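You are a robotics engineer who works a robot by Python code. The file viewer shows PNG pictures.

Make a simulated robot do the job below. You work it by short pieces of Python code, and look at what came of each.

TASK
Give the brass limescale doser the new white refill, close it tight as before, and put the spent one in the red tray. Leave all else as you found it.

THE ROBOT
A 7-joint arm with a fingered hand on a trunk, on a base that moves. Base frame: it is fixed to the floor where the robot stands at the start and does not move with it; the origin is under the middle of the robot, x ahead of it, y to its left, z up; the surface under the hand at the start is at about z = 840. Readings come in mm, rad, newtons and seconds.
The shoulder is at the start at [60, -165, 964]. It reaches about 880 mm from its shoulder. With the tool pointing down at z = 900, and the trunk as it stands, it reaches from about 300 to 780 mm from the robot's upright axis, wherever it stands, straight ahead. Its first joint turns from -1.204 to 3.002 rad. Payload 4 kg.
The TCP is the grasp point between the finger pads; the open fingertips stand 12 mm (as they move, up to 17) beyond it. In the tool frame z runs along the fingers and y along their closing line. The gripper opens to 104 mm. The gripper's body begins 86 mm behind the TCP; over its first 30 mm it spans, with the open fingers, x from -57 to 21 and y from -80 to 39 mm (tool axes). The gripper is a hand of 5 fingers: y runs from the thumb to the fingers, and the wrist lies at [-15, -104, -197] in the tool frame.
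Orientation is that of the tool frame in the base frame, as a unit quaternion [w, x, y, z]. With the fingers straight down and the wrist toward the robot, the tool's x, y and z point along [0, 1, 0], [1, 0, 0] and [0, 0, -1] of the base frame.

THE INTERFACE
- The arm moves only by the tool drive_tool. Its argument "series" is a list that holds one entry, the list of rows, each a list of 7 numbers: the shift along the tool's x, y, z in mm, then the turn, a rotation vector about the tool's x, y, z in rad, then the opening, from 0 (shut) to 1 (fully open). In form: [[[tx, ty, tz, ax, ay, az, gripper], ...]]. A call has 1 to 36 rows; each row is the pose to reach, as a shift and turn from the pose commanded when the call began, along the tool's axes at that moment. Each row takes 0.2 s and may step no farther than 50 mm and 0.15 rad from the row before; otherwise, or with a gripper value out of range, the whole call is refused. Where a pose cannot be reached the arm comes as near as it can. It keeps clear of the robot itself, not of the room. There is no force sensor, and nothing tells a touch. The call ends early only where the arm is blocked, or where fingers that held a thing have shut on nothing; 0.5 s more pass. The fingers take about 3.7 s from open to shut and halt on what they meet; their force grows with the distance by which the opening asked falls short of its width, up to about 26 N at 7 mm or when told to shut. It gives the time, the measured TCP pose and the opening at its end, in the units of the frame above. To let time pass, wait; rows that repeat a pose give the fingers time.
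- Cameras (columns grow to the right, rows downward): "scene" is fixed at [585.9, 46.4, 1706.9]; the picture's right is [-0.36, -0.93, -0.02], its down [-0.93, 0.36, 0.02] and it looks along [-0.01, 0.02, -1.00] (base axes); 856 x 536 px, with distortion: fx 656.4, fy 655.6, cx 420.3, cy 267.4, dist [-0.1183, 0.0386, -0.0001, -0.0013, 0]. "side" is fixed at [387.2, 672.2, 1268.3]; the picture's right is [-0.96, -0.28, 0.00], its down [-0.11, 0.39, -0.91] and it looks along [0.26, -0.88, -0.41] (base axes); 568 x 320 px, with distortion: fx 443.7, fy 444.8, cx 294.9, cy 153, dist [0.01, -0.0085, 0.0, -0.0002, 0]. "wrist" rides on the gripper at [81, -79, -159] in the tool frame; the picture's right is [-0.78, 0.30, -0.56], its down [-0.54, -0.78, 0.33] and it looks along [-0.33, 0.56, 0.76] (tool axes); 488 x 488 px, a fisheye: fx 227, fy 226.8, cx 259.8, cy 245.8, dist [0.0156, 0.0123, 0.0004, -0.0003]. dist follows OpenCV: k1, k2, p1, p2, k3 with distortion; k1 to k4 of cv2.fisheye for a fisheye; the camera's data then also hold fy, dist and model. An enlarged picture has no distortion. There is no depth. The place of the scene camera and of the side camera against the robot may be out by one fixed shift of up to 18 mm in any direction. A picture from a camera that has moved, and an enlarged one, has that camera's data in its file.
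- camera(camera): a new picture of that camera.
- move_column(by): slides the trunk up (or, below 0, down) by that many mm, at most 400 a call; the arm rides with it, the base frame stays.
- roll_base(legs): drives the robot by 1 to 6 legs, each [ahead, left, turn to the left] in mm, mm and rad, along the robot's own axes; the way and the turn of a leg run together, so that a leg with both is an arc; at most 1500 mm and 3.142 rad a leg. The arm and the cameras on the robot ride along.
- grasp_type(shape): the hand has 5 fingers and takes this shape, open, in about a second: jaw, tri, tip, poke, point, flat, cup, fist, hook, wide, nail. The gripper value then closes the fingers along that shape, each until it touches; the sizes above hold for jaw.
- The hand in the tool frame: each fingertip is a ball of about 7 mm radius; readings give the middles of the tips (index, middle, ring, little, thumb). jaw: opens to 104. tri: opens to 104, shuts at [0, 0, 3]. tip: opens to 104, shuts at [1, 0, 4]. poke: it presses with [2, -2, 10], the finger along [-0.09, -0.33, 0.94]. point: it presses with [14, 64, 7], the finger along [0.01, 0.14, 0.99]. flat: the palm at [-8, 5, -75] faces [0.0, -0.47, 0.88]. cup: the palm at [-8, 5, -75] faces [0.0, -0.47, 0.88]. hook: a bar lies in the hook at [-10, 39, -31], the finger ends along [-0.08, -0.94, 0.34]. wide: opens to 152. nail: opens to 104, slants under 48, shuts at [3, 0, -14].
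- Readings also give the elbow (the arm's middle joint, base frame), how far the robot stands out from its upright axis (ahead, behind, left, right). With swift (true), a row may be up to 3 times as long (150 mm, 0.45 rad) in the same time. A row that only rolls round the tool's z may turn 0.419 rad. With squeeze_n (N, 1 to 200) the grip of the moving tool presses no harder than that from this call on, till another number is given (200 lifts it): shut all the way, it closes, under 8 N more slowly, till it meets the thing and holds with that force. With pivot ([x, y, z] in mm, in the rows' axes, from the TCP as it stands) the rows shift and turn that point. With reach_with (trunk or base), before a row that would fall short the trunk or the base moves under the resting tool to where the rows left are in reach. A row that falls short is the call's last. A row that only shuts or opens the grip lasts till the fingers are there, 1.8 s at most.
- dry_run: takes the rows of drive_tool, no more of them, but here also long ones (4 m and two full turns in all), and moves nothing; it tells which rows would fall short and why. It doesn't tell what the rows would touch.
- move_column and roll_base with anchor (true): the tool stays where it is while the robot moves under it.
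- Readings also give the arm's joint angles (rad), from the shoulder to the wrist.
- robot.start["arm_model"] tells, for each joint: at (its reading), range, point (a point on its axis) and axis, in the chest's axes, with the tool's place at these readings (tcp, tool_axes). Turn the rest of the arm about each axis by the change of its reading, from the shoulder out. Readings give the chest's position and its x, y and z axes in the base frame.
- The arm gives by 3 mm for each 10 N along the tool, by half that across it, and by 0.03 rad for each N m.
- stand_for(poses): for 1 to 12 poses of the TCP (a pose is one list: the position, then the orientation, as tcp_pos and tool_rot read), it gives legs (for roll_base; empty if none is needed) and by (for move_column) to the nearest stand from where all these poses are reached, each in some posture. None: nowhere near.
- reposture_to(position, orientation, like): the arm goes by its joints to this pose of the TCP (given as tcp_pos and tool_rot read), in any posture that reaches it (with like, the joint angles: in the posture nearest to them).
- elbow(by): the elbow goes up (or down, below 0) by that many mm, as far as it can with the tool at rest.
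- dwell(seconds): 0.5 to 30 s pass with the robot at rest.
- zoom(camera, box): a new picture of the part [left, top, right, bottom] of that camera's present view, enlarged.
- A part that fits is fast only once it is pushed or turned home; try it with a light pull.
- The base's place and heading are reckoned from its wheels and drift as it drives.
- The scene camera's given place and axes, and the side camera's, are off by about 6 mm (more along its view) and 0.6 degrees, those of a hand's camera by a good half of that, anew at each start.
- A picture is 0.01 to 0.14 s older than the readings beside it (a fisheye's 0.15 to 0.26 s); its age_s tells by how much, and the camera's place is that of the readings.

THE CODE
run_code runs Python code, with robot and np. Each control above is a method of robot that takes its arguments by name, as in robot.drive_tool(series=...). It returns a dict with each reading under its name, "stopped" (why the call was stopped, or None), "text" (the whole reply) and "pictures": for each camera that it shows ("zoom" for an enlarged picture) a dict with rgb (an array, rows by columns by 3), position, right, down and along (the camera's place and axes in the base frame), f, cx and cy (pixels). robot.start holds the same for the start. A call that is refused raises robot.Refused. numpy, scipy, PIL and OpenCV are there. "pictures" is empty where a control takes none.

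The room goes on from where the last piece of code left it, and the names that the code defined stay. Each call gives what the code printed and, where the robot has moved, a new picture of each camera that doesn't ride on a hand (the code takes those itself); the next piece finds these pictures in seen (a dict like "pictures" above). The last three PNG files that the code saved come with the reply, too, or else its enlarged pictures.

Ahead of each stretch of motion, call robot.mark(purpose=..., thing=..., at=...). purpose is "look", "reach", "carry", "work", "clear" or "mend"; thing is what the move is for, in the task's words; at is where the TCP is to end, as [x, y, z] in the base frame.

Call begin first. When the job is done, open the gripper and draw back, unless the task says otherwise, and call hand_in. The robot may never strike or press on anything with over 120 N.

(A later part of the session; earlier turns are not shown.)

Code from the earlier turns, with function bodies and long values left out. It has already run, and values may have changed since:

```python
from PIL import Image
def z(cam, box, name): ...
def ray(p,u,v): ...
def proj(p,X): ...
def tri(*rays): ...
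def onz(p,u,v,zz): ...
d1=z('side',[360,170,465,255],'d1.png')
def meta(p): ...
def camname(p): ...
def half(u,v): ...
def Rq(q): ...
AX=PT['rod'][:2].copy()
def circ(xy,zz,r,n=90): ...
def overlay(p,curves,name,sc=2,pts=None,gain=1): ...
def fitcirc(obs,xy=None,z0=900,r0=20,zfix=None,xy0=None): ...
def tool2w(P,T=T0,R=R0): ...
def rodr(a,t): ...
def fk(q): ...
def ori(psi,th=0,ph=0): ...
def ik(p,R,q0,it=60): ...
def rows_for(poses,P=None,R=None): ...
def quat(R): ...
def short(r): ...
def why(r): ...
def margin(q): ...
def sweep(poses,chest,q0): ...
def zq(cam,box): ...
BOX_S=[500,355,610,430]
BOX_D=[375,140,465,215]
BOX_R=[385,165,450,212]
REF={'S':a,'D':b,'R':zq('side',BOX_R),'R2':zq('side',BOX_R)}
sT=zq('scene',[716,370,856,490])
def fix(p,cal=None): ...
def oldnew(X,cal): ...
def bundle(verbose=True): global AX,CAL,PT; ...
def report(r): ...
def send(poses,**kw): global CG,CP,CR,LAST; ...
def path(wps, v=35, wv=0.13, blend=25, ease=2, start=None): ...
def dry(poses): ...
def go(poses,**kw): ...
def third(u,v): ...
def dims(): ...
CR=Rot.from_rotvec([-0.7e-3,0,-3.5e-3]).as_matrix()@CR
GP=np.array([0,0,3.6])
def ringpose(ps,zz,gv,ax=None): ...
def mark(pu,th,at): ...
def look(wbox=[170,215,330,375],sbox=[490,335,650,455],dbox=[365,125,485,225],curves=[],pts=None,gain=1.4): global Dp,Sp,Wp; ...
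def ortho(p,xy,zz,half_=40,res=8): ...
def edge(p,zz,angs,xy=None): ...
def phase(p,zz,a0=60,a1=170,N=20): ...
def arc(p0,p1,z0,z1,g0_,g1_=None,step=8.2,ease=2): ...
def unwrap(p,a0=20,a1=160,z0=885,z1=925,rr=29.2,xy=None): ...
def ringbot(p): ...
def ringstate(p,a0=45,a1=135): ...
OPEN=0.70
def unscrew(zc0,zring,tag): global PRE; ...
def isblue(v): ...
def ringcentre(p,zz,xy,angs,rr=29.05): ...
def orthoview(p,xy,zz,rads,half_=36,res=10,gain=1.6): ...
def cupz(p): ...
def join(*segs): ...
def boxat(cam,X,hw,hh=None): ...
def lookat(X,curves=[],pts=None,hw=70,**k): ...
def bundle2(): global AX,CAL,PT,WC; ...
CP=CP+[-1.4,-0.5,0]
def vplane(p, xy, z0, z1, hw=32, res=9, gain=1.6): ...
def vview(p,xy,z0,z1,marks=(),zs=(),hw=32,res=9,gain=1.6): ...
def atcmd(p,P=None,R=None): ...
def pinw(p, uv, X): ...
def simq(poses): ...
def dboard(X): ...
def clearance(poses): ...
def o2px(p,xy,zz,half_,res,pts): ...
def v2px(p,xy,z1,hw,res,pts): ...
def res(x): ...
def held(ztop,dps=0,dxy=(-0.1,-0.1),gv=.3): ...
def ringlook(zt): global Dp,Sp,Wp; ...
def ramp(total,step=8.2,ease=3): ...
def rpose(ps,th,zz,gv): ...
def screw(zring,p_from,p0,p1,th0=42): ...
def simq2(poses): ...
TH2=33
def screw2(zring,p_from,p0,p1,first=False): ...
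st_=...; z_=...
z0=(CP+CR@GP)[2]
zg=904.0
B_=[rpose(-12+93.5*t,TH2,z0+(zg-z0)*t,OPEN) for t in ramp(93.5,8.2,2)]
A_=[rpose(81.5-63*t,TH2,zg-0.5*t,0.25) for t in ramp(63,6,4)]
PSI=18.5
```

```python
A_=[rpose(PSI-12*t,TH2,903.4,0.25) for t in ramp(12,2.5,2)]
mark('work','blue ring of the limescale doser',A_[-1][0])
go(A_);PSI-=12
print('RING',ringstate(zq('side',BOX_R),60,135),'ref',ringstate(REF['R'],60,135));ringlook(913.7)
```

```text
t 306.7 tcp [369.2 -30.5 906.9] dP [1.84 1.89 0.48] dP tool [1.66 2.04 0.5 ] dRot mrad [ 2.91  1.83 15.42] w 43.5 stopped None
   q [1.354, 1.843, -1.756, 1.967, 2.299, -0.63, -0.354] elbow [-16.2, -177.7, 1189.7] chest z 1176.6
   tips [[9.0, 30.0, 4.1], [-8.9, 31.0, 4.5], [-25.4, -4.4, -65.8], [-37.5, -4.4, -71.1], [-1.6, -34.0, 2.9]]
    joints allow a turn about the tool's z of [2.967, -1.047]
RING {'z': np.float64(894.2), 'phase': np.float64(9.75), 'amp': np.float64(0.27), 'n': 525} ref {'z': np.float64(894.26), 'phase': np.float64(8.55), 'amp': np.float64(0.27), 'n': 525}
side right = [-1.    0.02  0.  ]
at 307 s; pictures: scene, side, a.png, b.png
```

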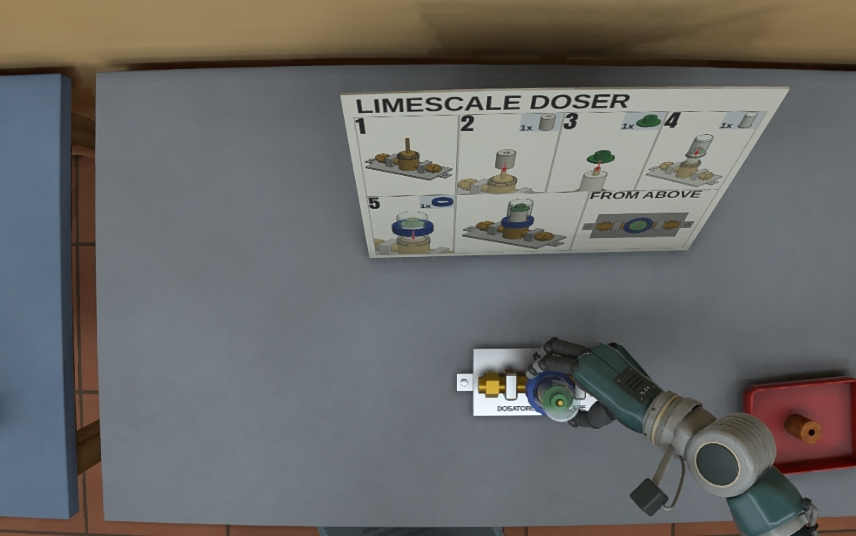

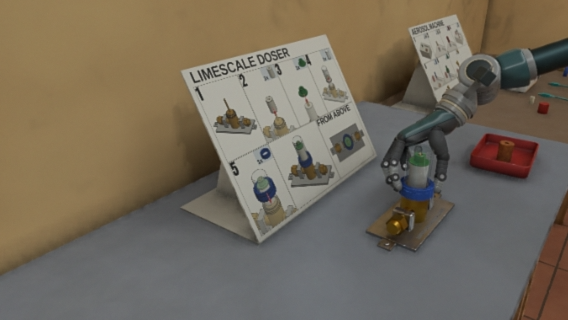

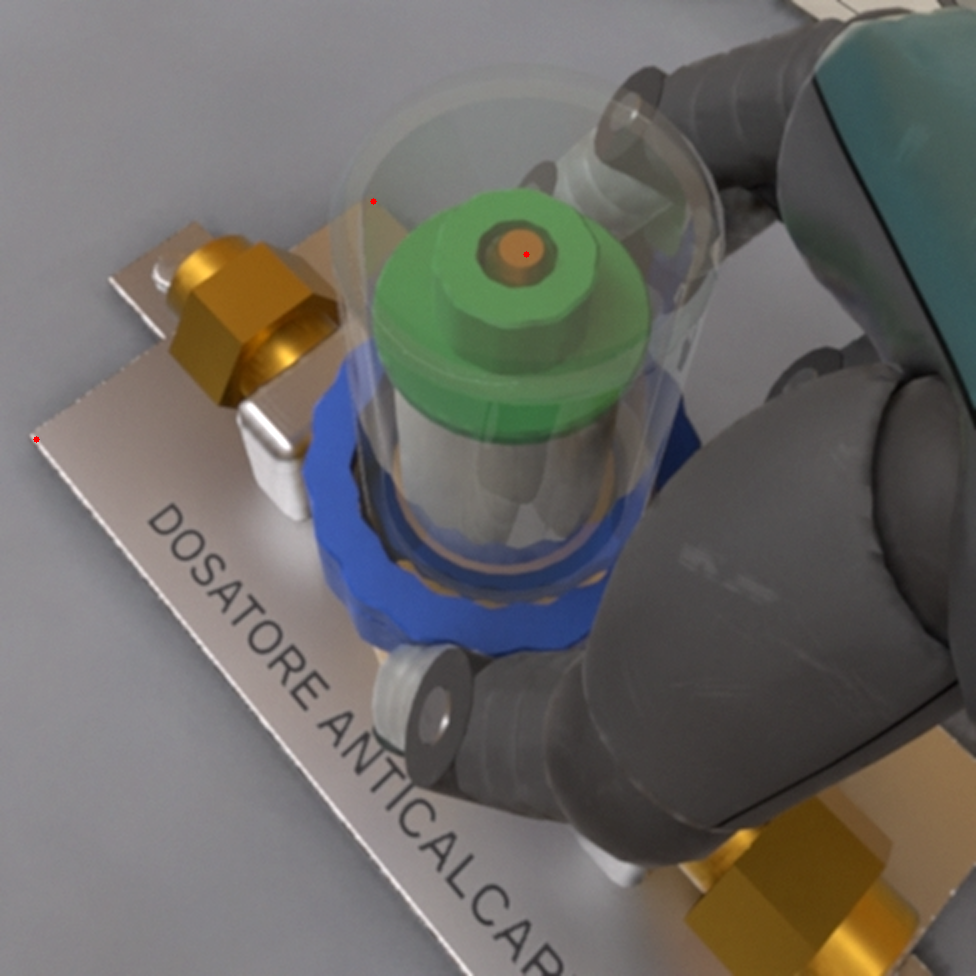

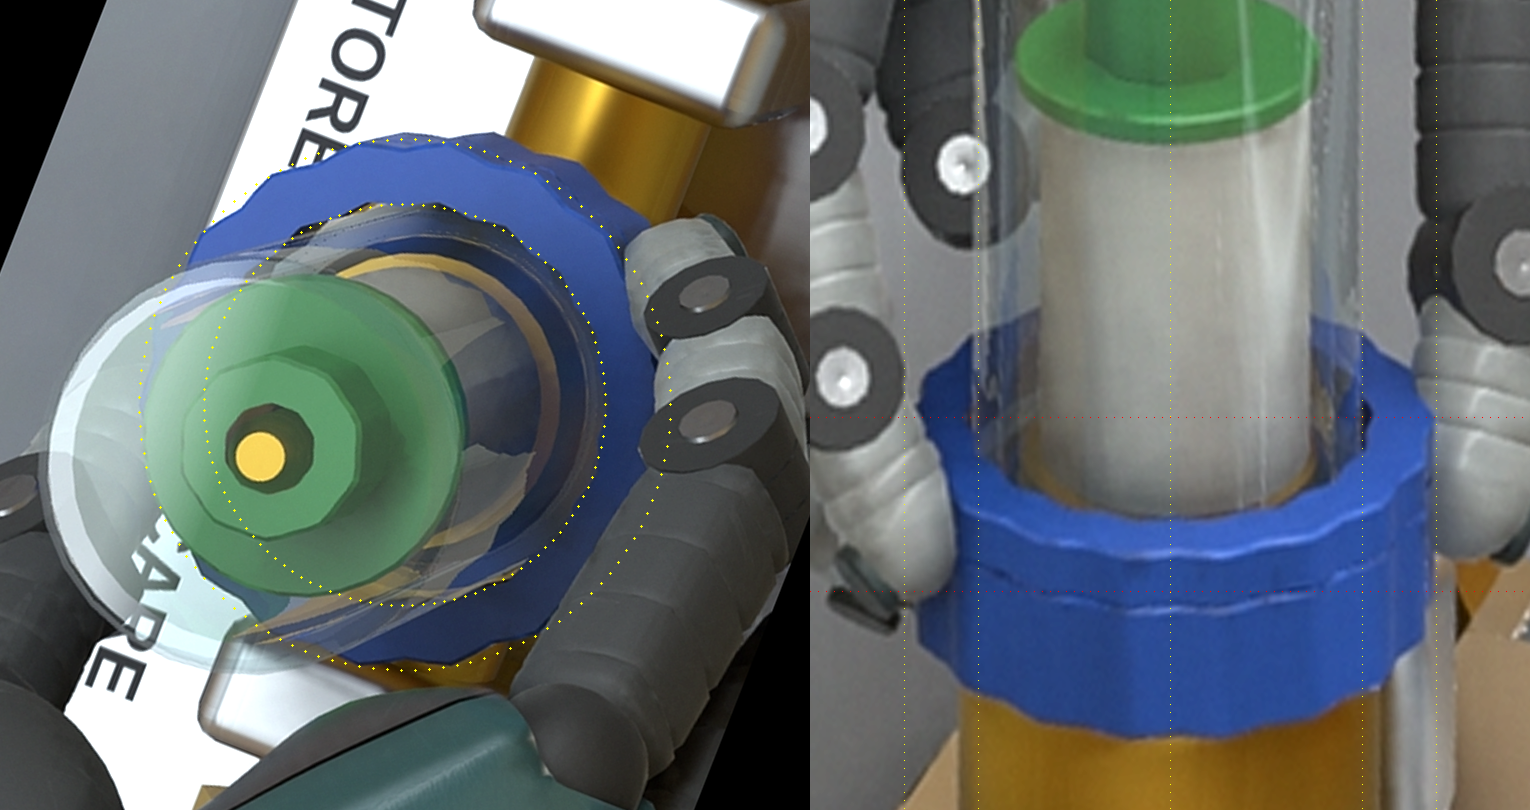

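```python
A_=[rpose(PSI-6*t,TH2,903.4,0.25) for t in ramp(6,2,1)]
go(A_);PSI-=6
print('RING',ringstate(zq('side',BOX_R),60,135),'ref',ringstate(REF['R'],60,135));ringlook(913.7)
```

```text
t 307.9 tcp [367.9 -30.1 906.6] dP [0.74 2.3  0.18] dP tool [2.02 0.76 1.1 ] dRot mrad [-4.01 -1.17 10.1 ] w 44.1 stopped None
   q [1.306, 1.881, -1.733, 2.03, 2.225, -0.52, -0.229] elbow [-27.5, -174.6, 1194.2] chest z 1176.6
   tips [[8.8, 31.5, 3.9], [-9.6, 32.2, 4.2], [-25.4, -4.4, -65.8], [-37.5, -4.4, -71.1], [-0.9, -32.9, 2.3]]
    joints allow a turn about the tool's z of [0.175, -1.222]
RING {'z': np.float64(894.18), 'phase': np.float64(5.34), 'amp': np.float64(0.3), 'n': 525} ref {'z': np.float64(894.26), 'phase': np.float64(8.55), 'amp': np.float64(0.27), 'n': 525}
side right = [-1.    0.02  0.  ]
at 308 s; pictures: scene, side, a.png, b.png
```

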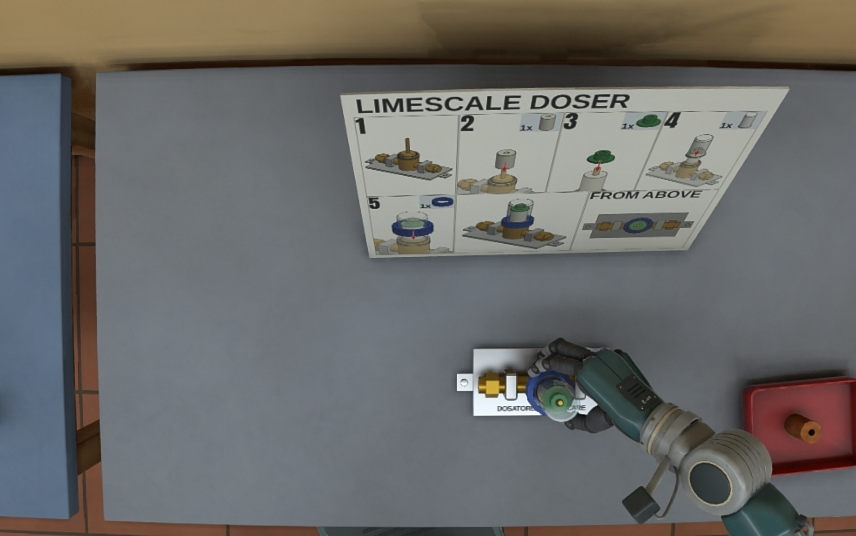

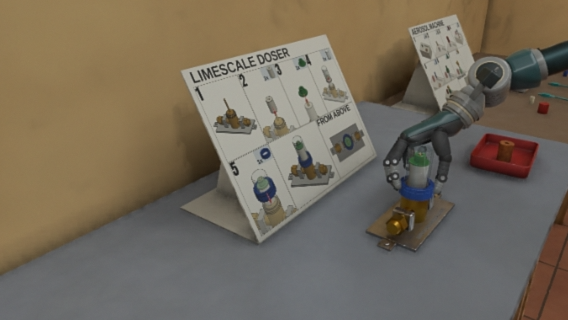

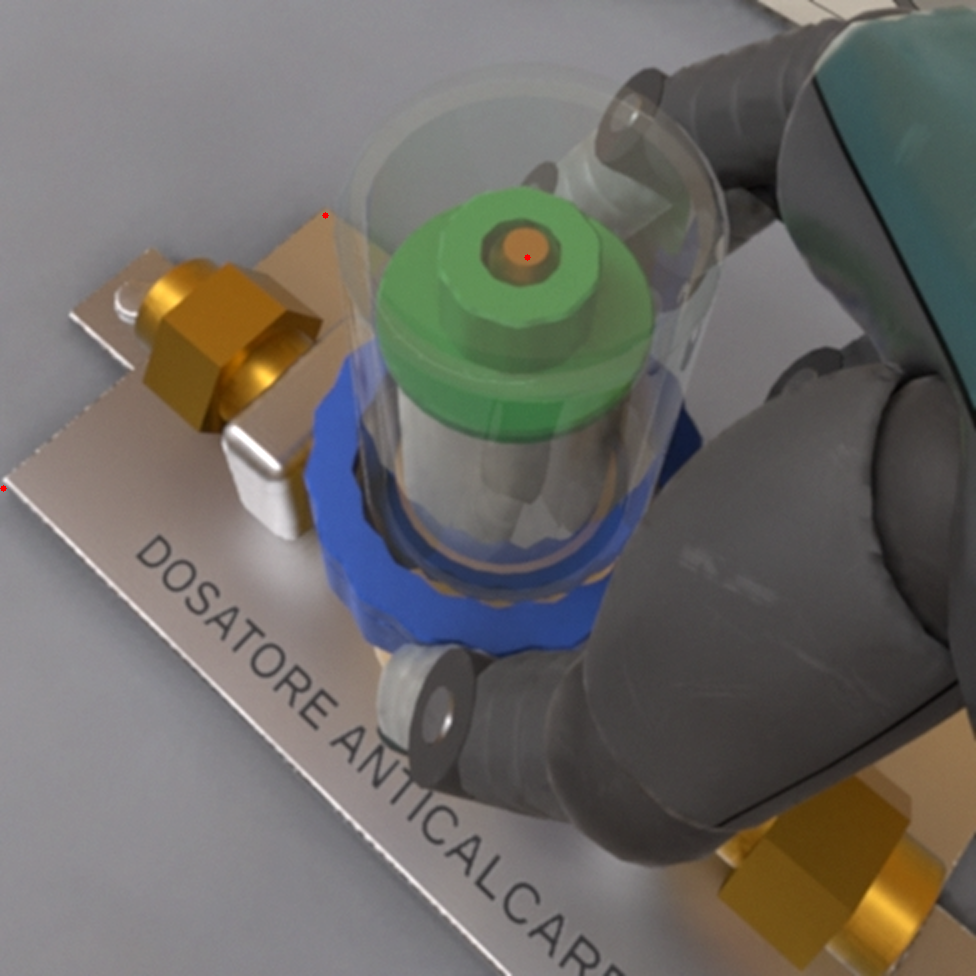

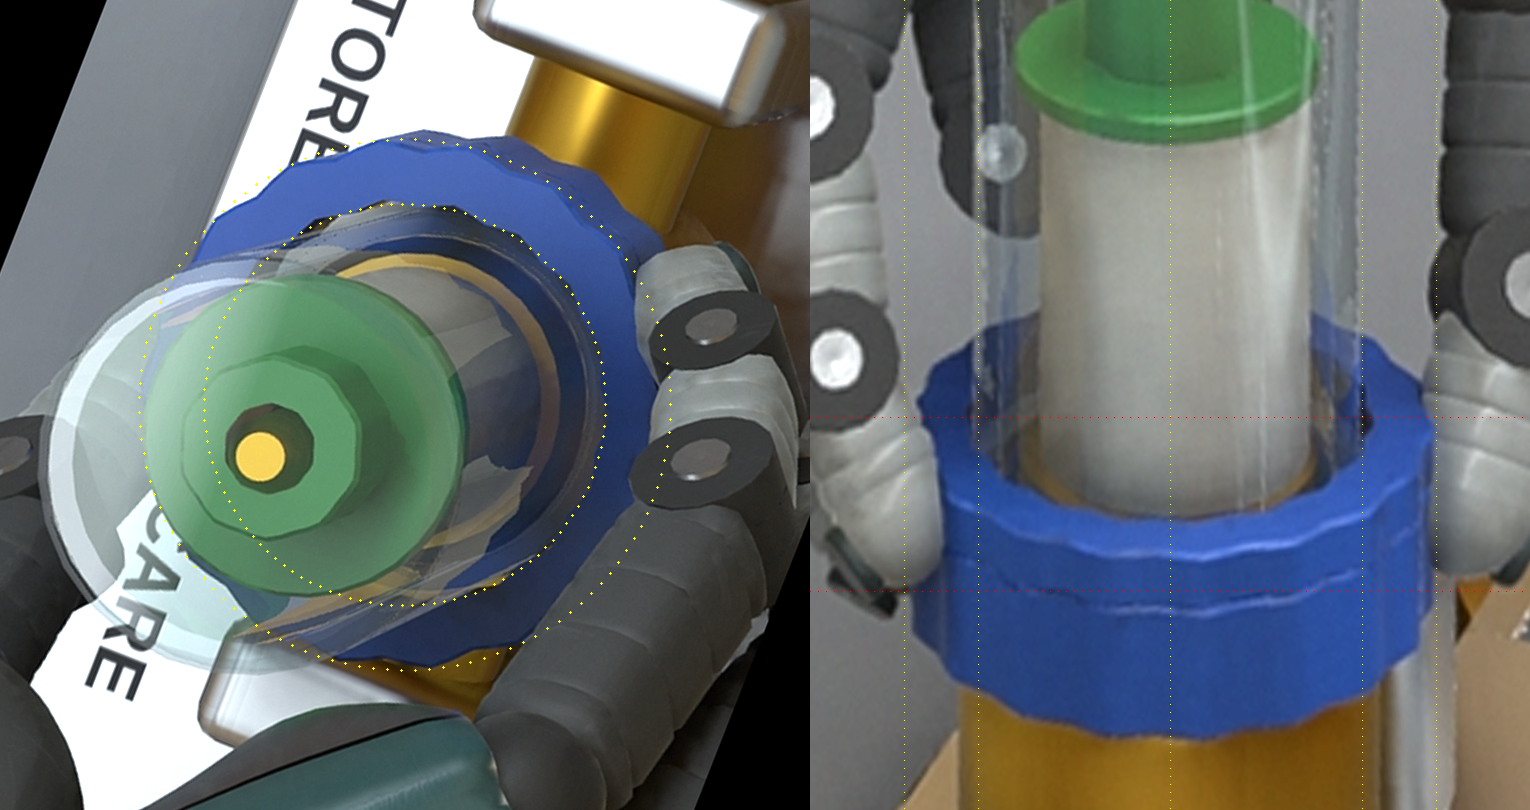

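```python
END=CP-CR[:,2]*120+[0,-15,55]
mark('clear','limescale doser',END)
go([(CP,CR,0.78)])
L_=join(((CP-CR[:,2]*30,CR,0.8),10),((CP-CR[:,2]*95,CR,0.95),22),((END,ori(8,22),1.0),25))
Q=simq2(L_);print(Q[:,5].max());assert Q[:,5].max()<-0.3
go(L_)
pR=zq('side',BOX_R);print('RING',ringstate(pR),'ref',ringstate(REF['R']))
pD=zq('side',BOX_D);pS=zq('scene',BOX_S)
Image.fromarray(np.hstack([vview(x,AX,870,995,(-21.5,0,21.5),(985.5,878),hw=36,res=8) for x in (REF['D'],pD)])).save('a.png')
Image.fromarray(np.hstack([REF['S']['rgb'],pS['rgb']])).save('b.png')
Image.fromarray(np.hstack([sT['rgb'],zq('scene',[716,370,856,490])['rgb']])).save('c.png')
```

```text
t 309.5 tcp [367.7 -31.9 906.9] dP [0.54 0.5  0.48] dP tool [ 0.68  0.55 -0.13] dRot mrad [-2.25 -2.42 -0.59] w 79.1 stopped None
   q [1.3, 1.885, -1.733, 2.035, 2.222, -0.51, -0.218] elbow [-26.0, -173.6, 1194.3] chest z 1176.4
   tips [[8.8, 47.4, 3.9], [-8.0, 48.1, 4.0], [-25.3, -7.6, -56.3], [-37.3, -8.2, -62.6], [0.1, -48.8, 2.5]]
    joints allow a turn about the tool's z of [0.175, -1.222]
-0.5280447784774897
t 312.3 tcp [ 368.8 -112.3 1062.5] dP [1.07 0.45 0.44] dP tool [ 0.44  1.13 -0.3 ] dRot mrad [0.97 1.66 0.51] w 103.0 stopped None
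   q [1.363, 1.92, -1.23, 1.855, 2.152, -1.115, -0.154] elbow [-39.7, -169.8, 1204.1] chest z 1176.4
   tips [[9.1, 59.0, 3.2], [-9.0, 58.7, 4.4], [-25.3, -7.6, -56.3], [-36.5, -8.6, -61.8], [0.5, -58.9, 1.3]]
    joints allow a turn about the tool's z of [1.571, -1.571]
RING {'z': np.float64(894.29), 'phase': np.float64(5.84), 'amp': np.float64(0.29), 'n': 630} ref {'z': np.float64(894.29), 'phase': np.float64(8.86), 'amp': np.float64(0.28), 'n': 630}
side right = [-1.    0.02  0.  ]
side right = [-1.    0.02  0.  ]
at 312 s; pictures: scene, side, a.png, b.png, c.png
```

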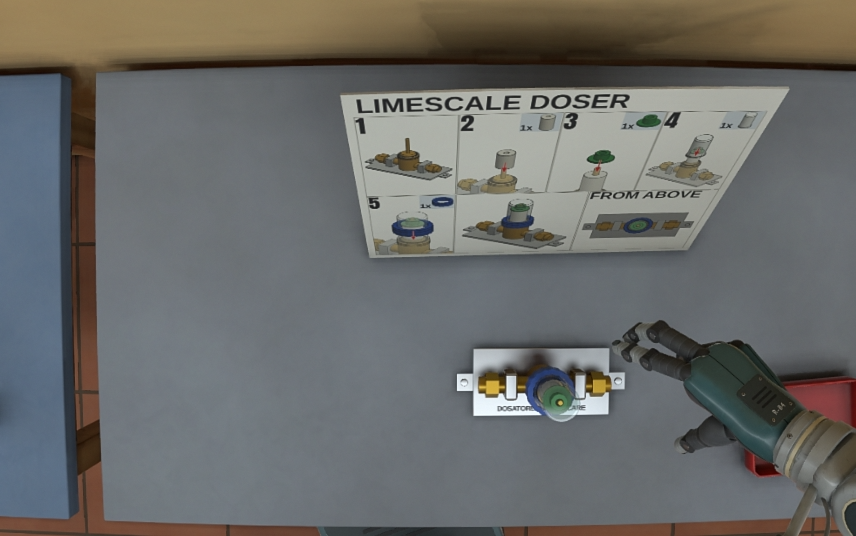

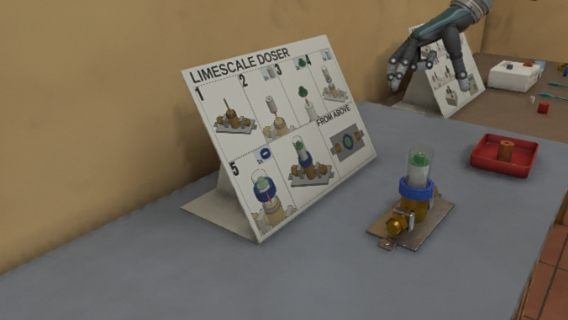

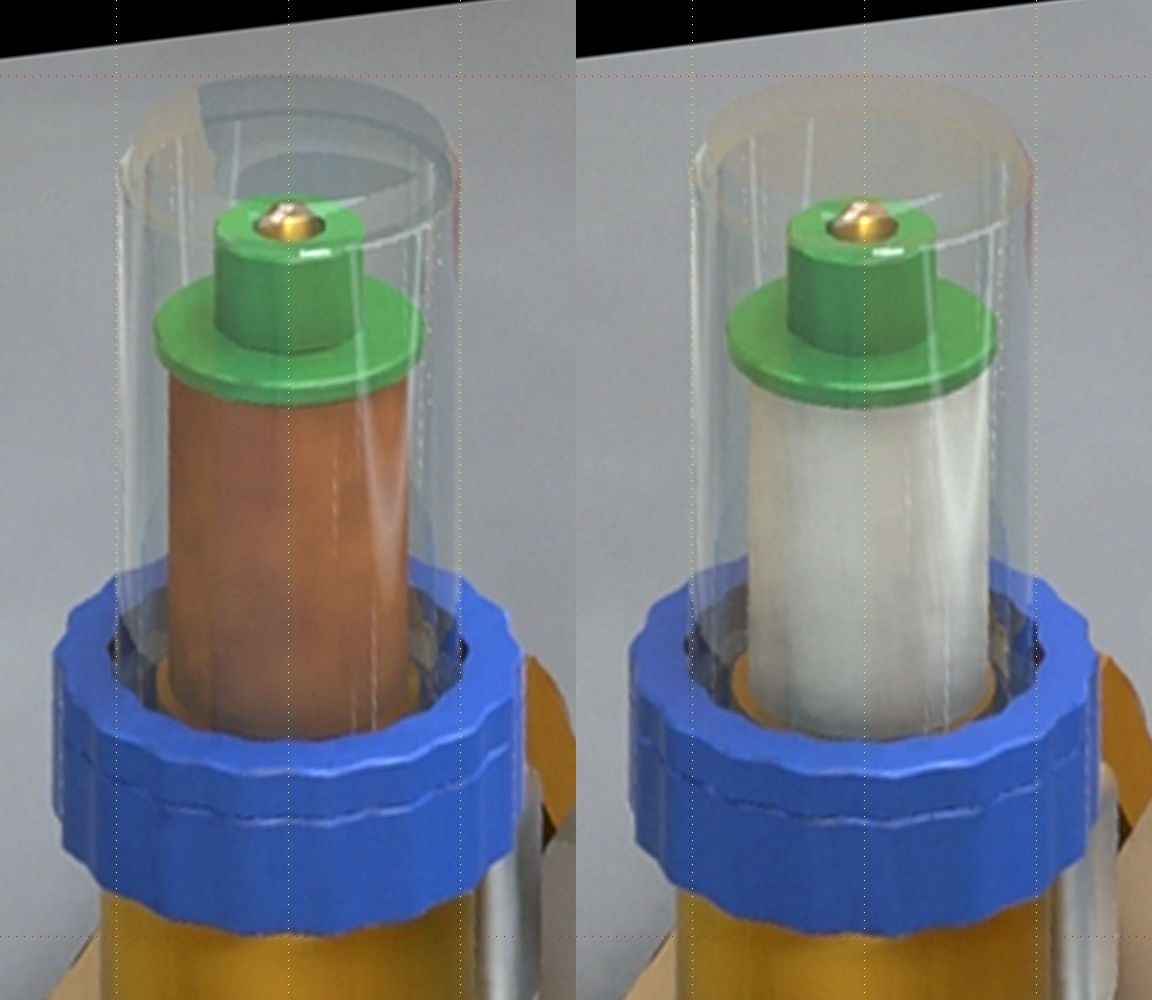

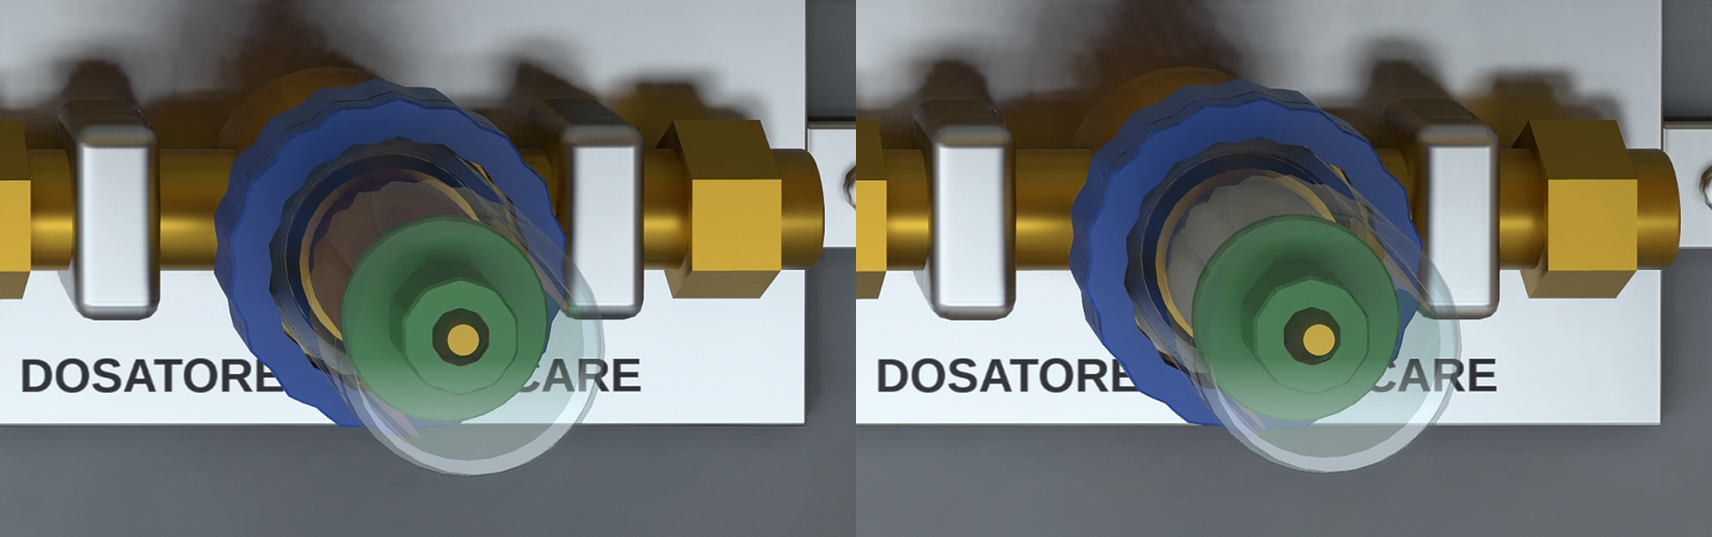

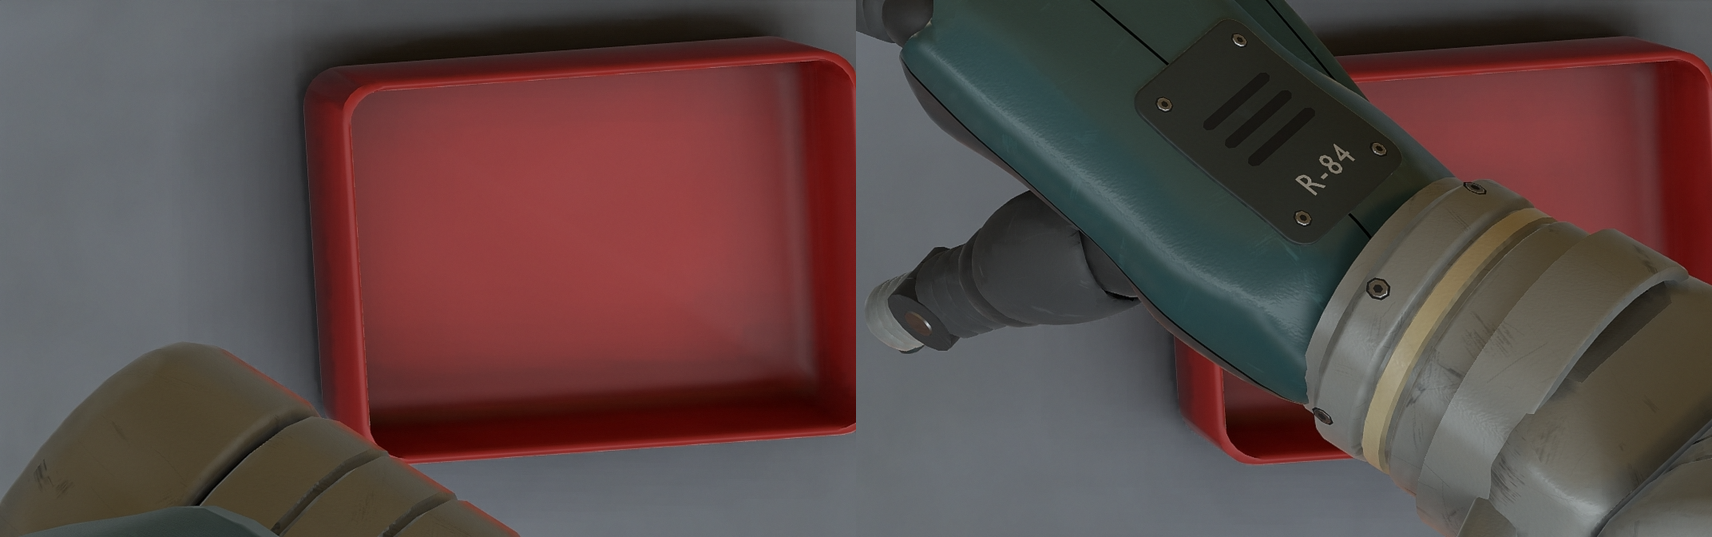

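```python
for ref,box in [(REF['D'],BOX_D),(d1,[360,170,465,255]),(REF['R'],BOX_R)]:
    print(ringstate(ref),ringstate(zq('side',box)))
overlay(zq('side',[350,115,560,255]),[],'a.png',2,gain=1.4)
```

```text
{'z': np.float64(894.37), 'phase': np.float64(8.77), 'amp': np.float64(0.27), 'n': 630} {'z': np.float64(894.38), 'phase': np.float64(5.79), 'amp': np.float64(0.29), 'n': 630}
{'z': np.float64(894.31), 'phase': np.float64(8.69), 'amp': np.float64(0.25), 'n': 630} {'z': np.float64(894.34), 'phase': np.float64(5.87), 'amp': np.float64(0.25), 'n': 630}
{'z': np.float64(894.29), 'phase': np.float64(8.86), 'amp': np.float64(0.28), 'n': 630} {'z': np.float64(894.29), 'phase': np.float64(5.81), 'amp': np.float64(0.29), 'n': 630}
at 312 s; pictures: a.png
```

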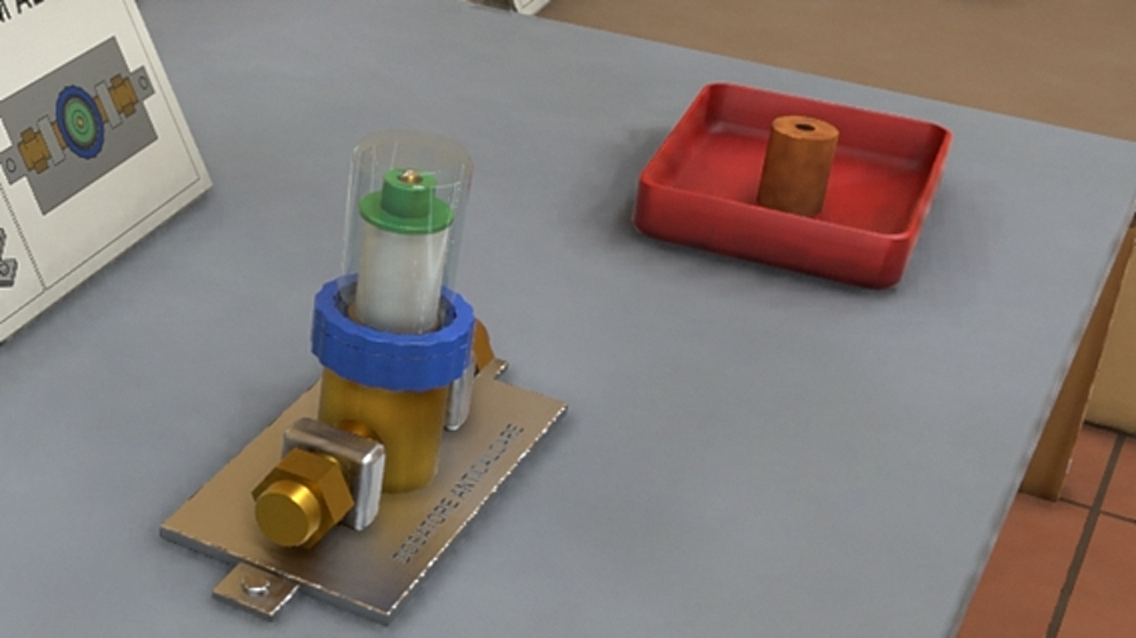

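Request:
hand_in()

```text
Handed in.
```

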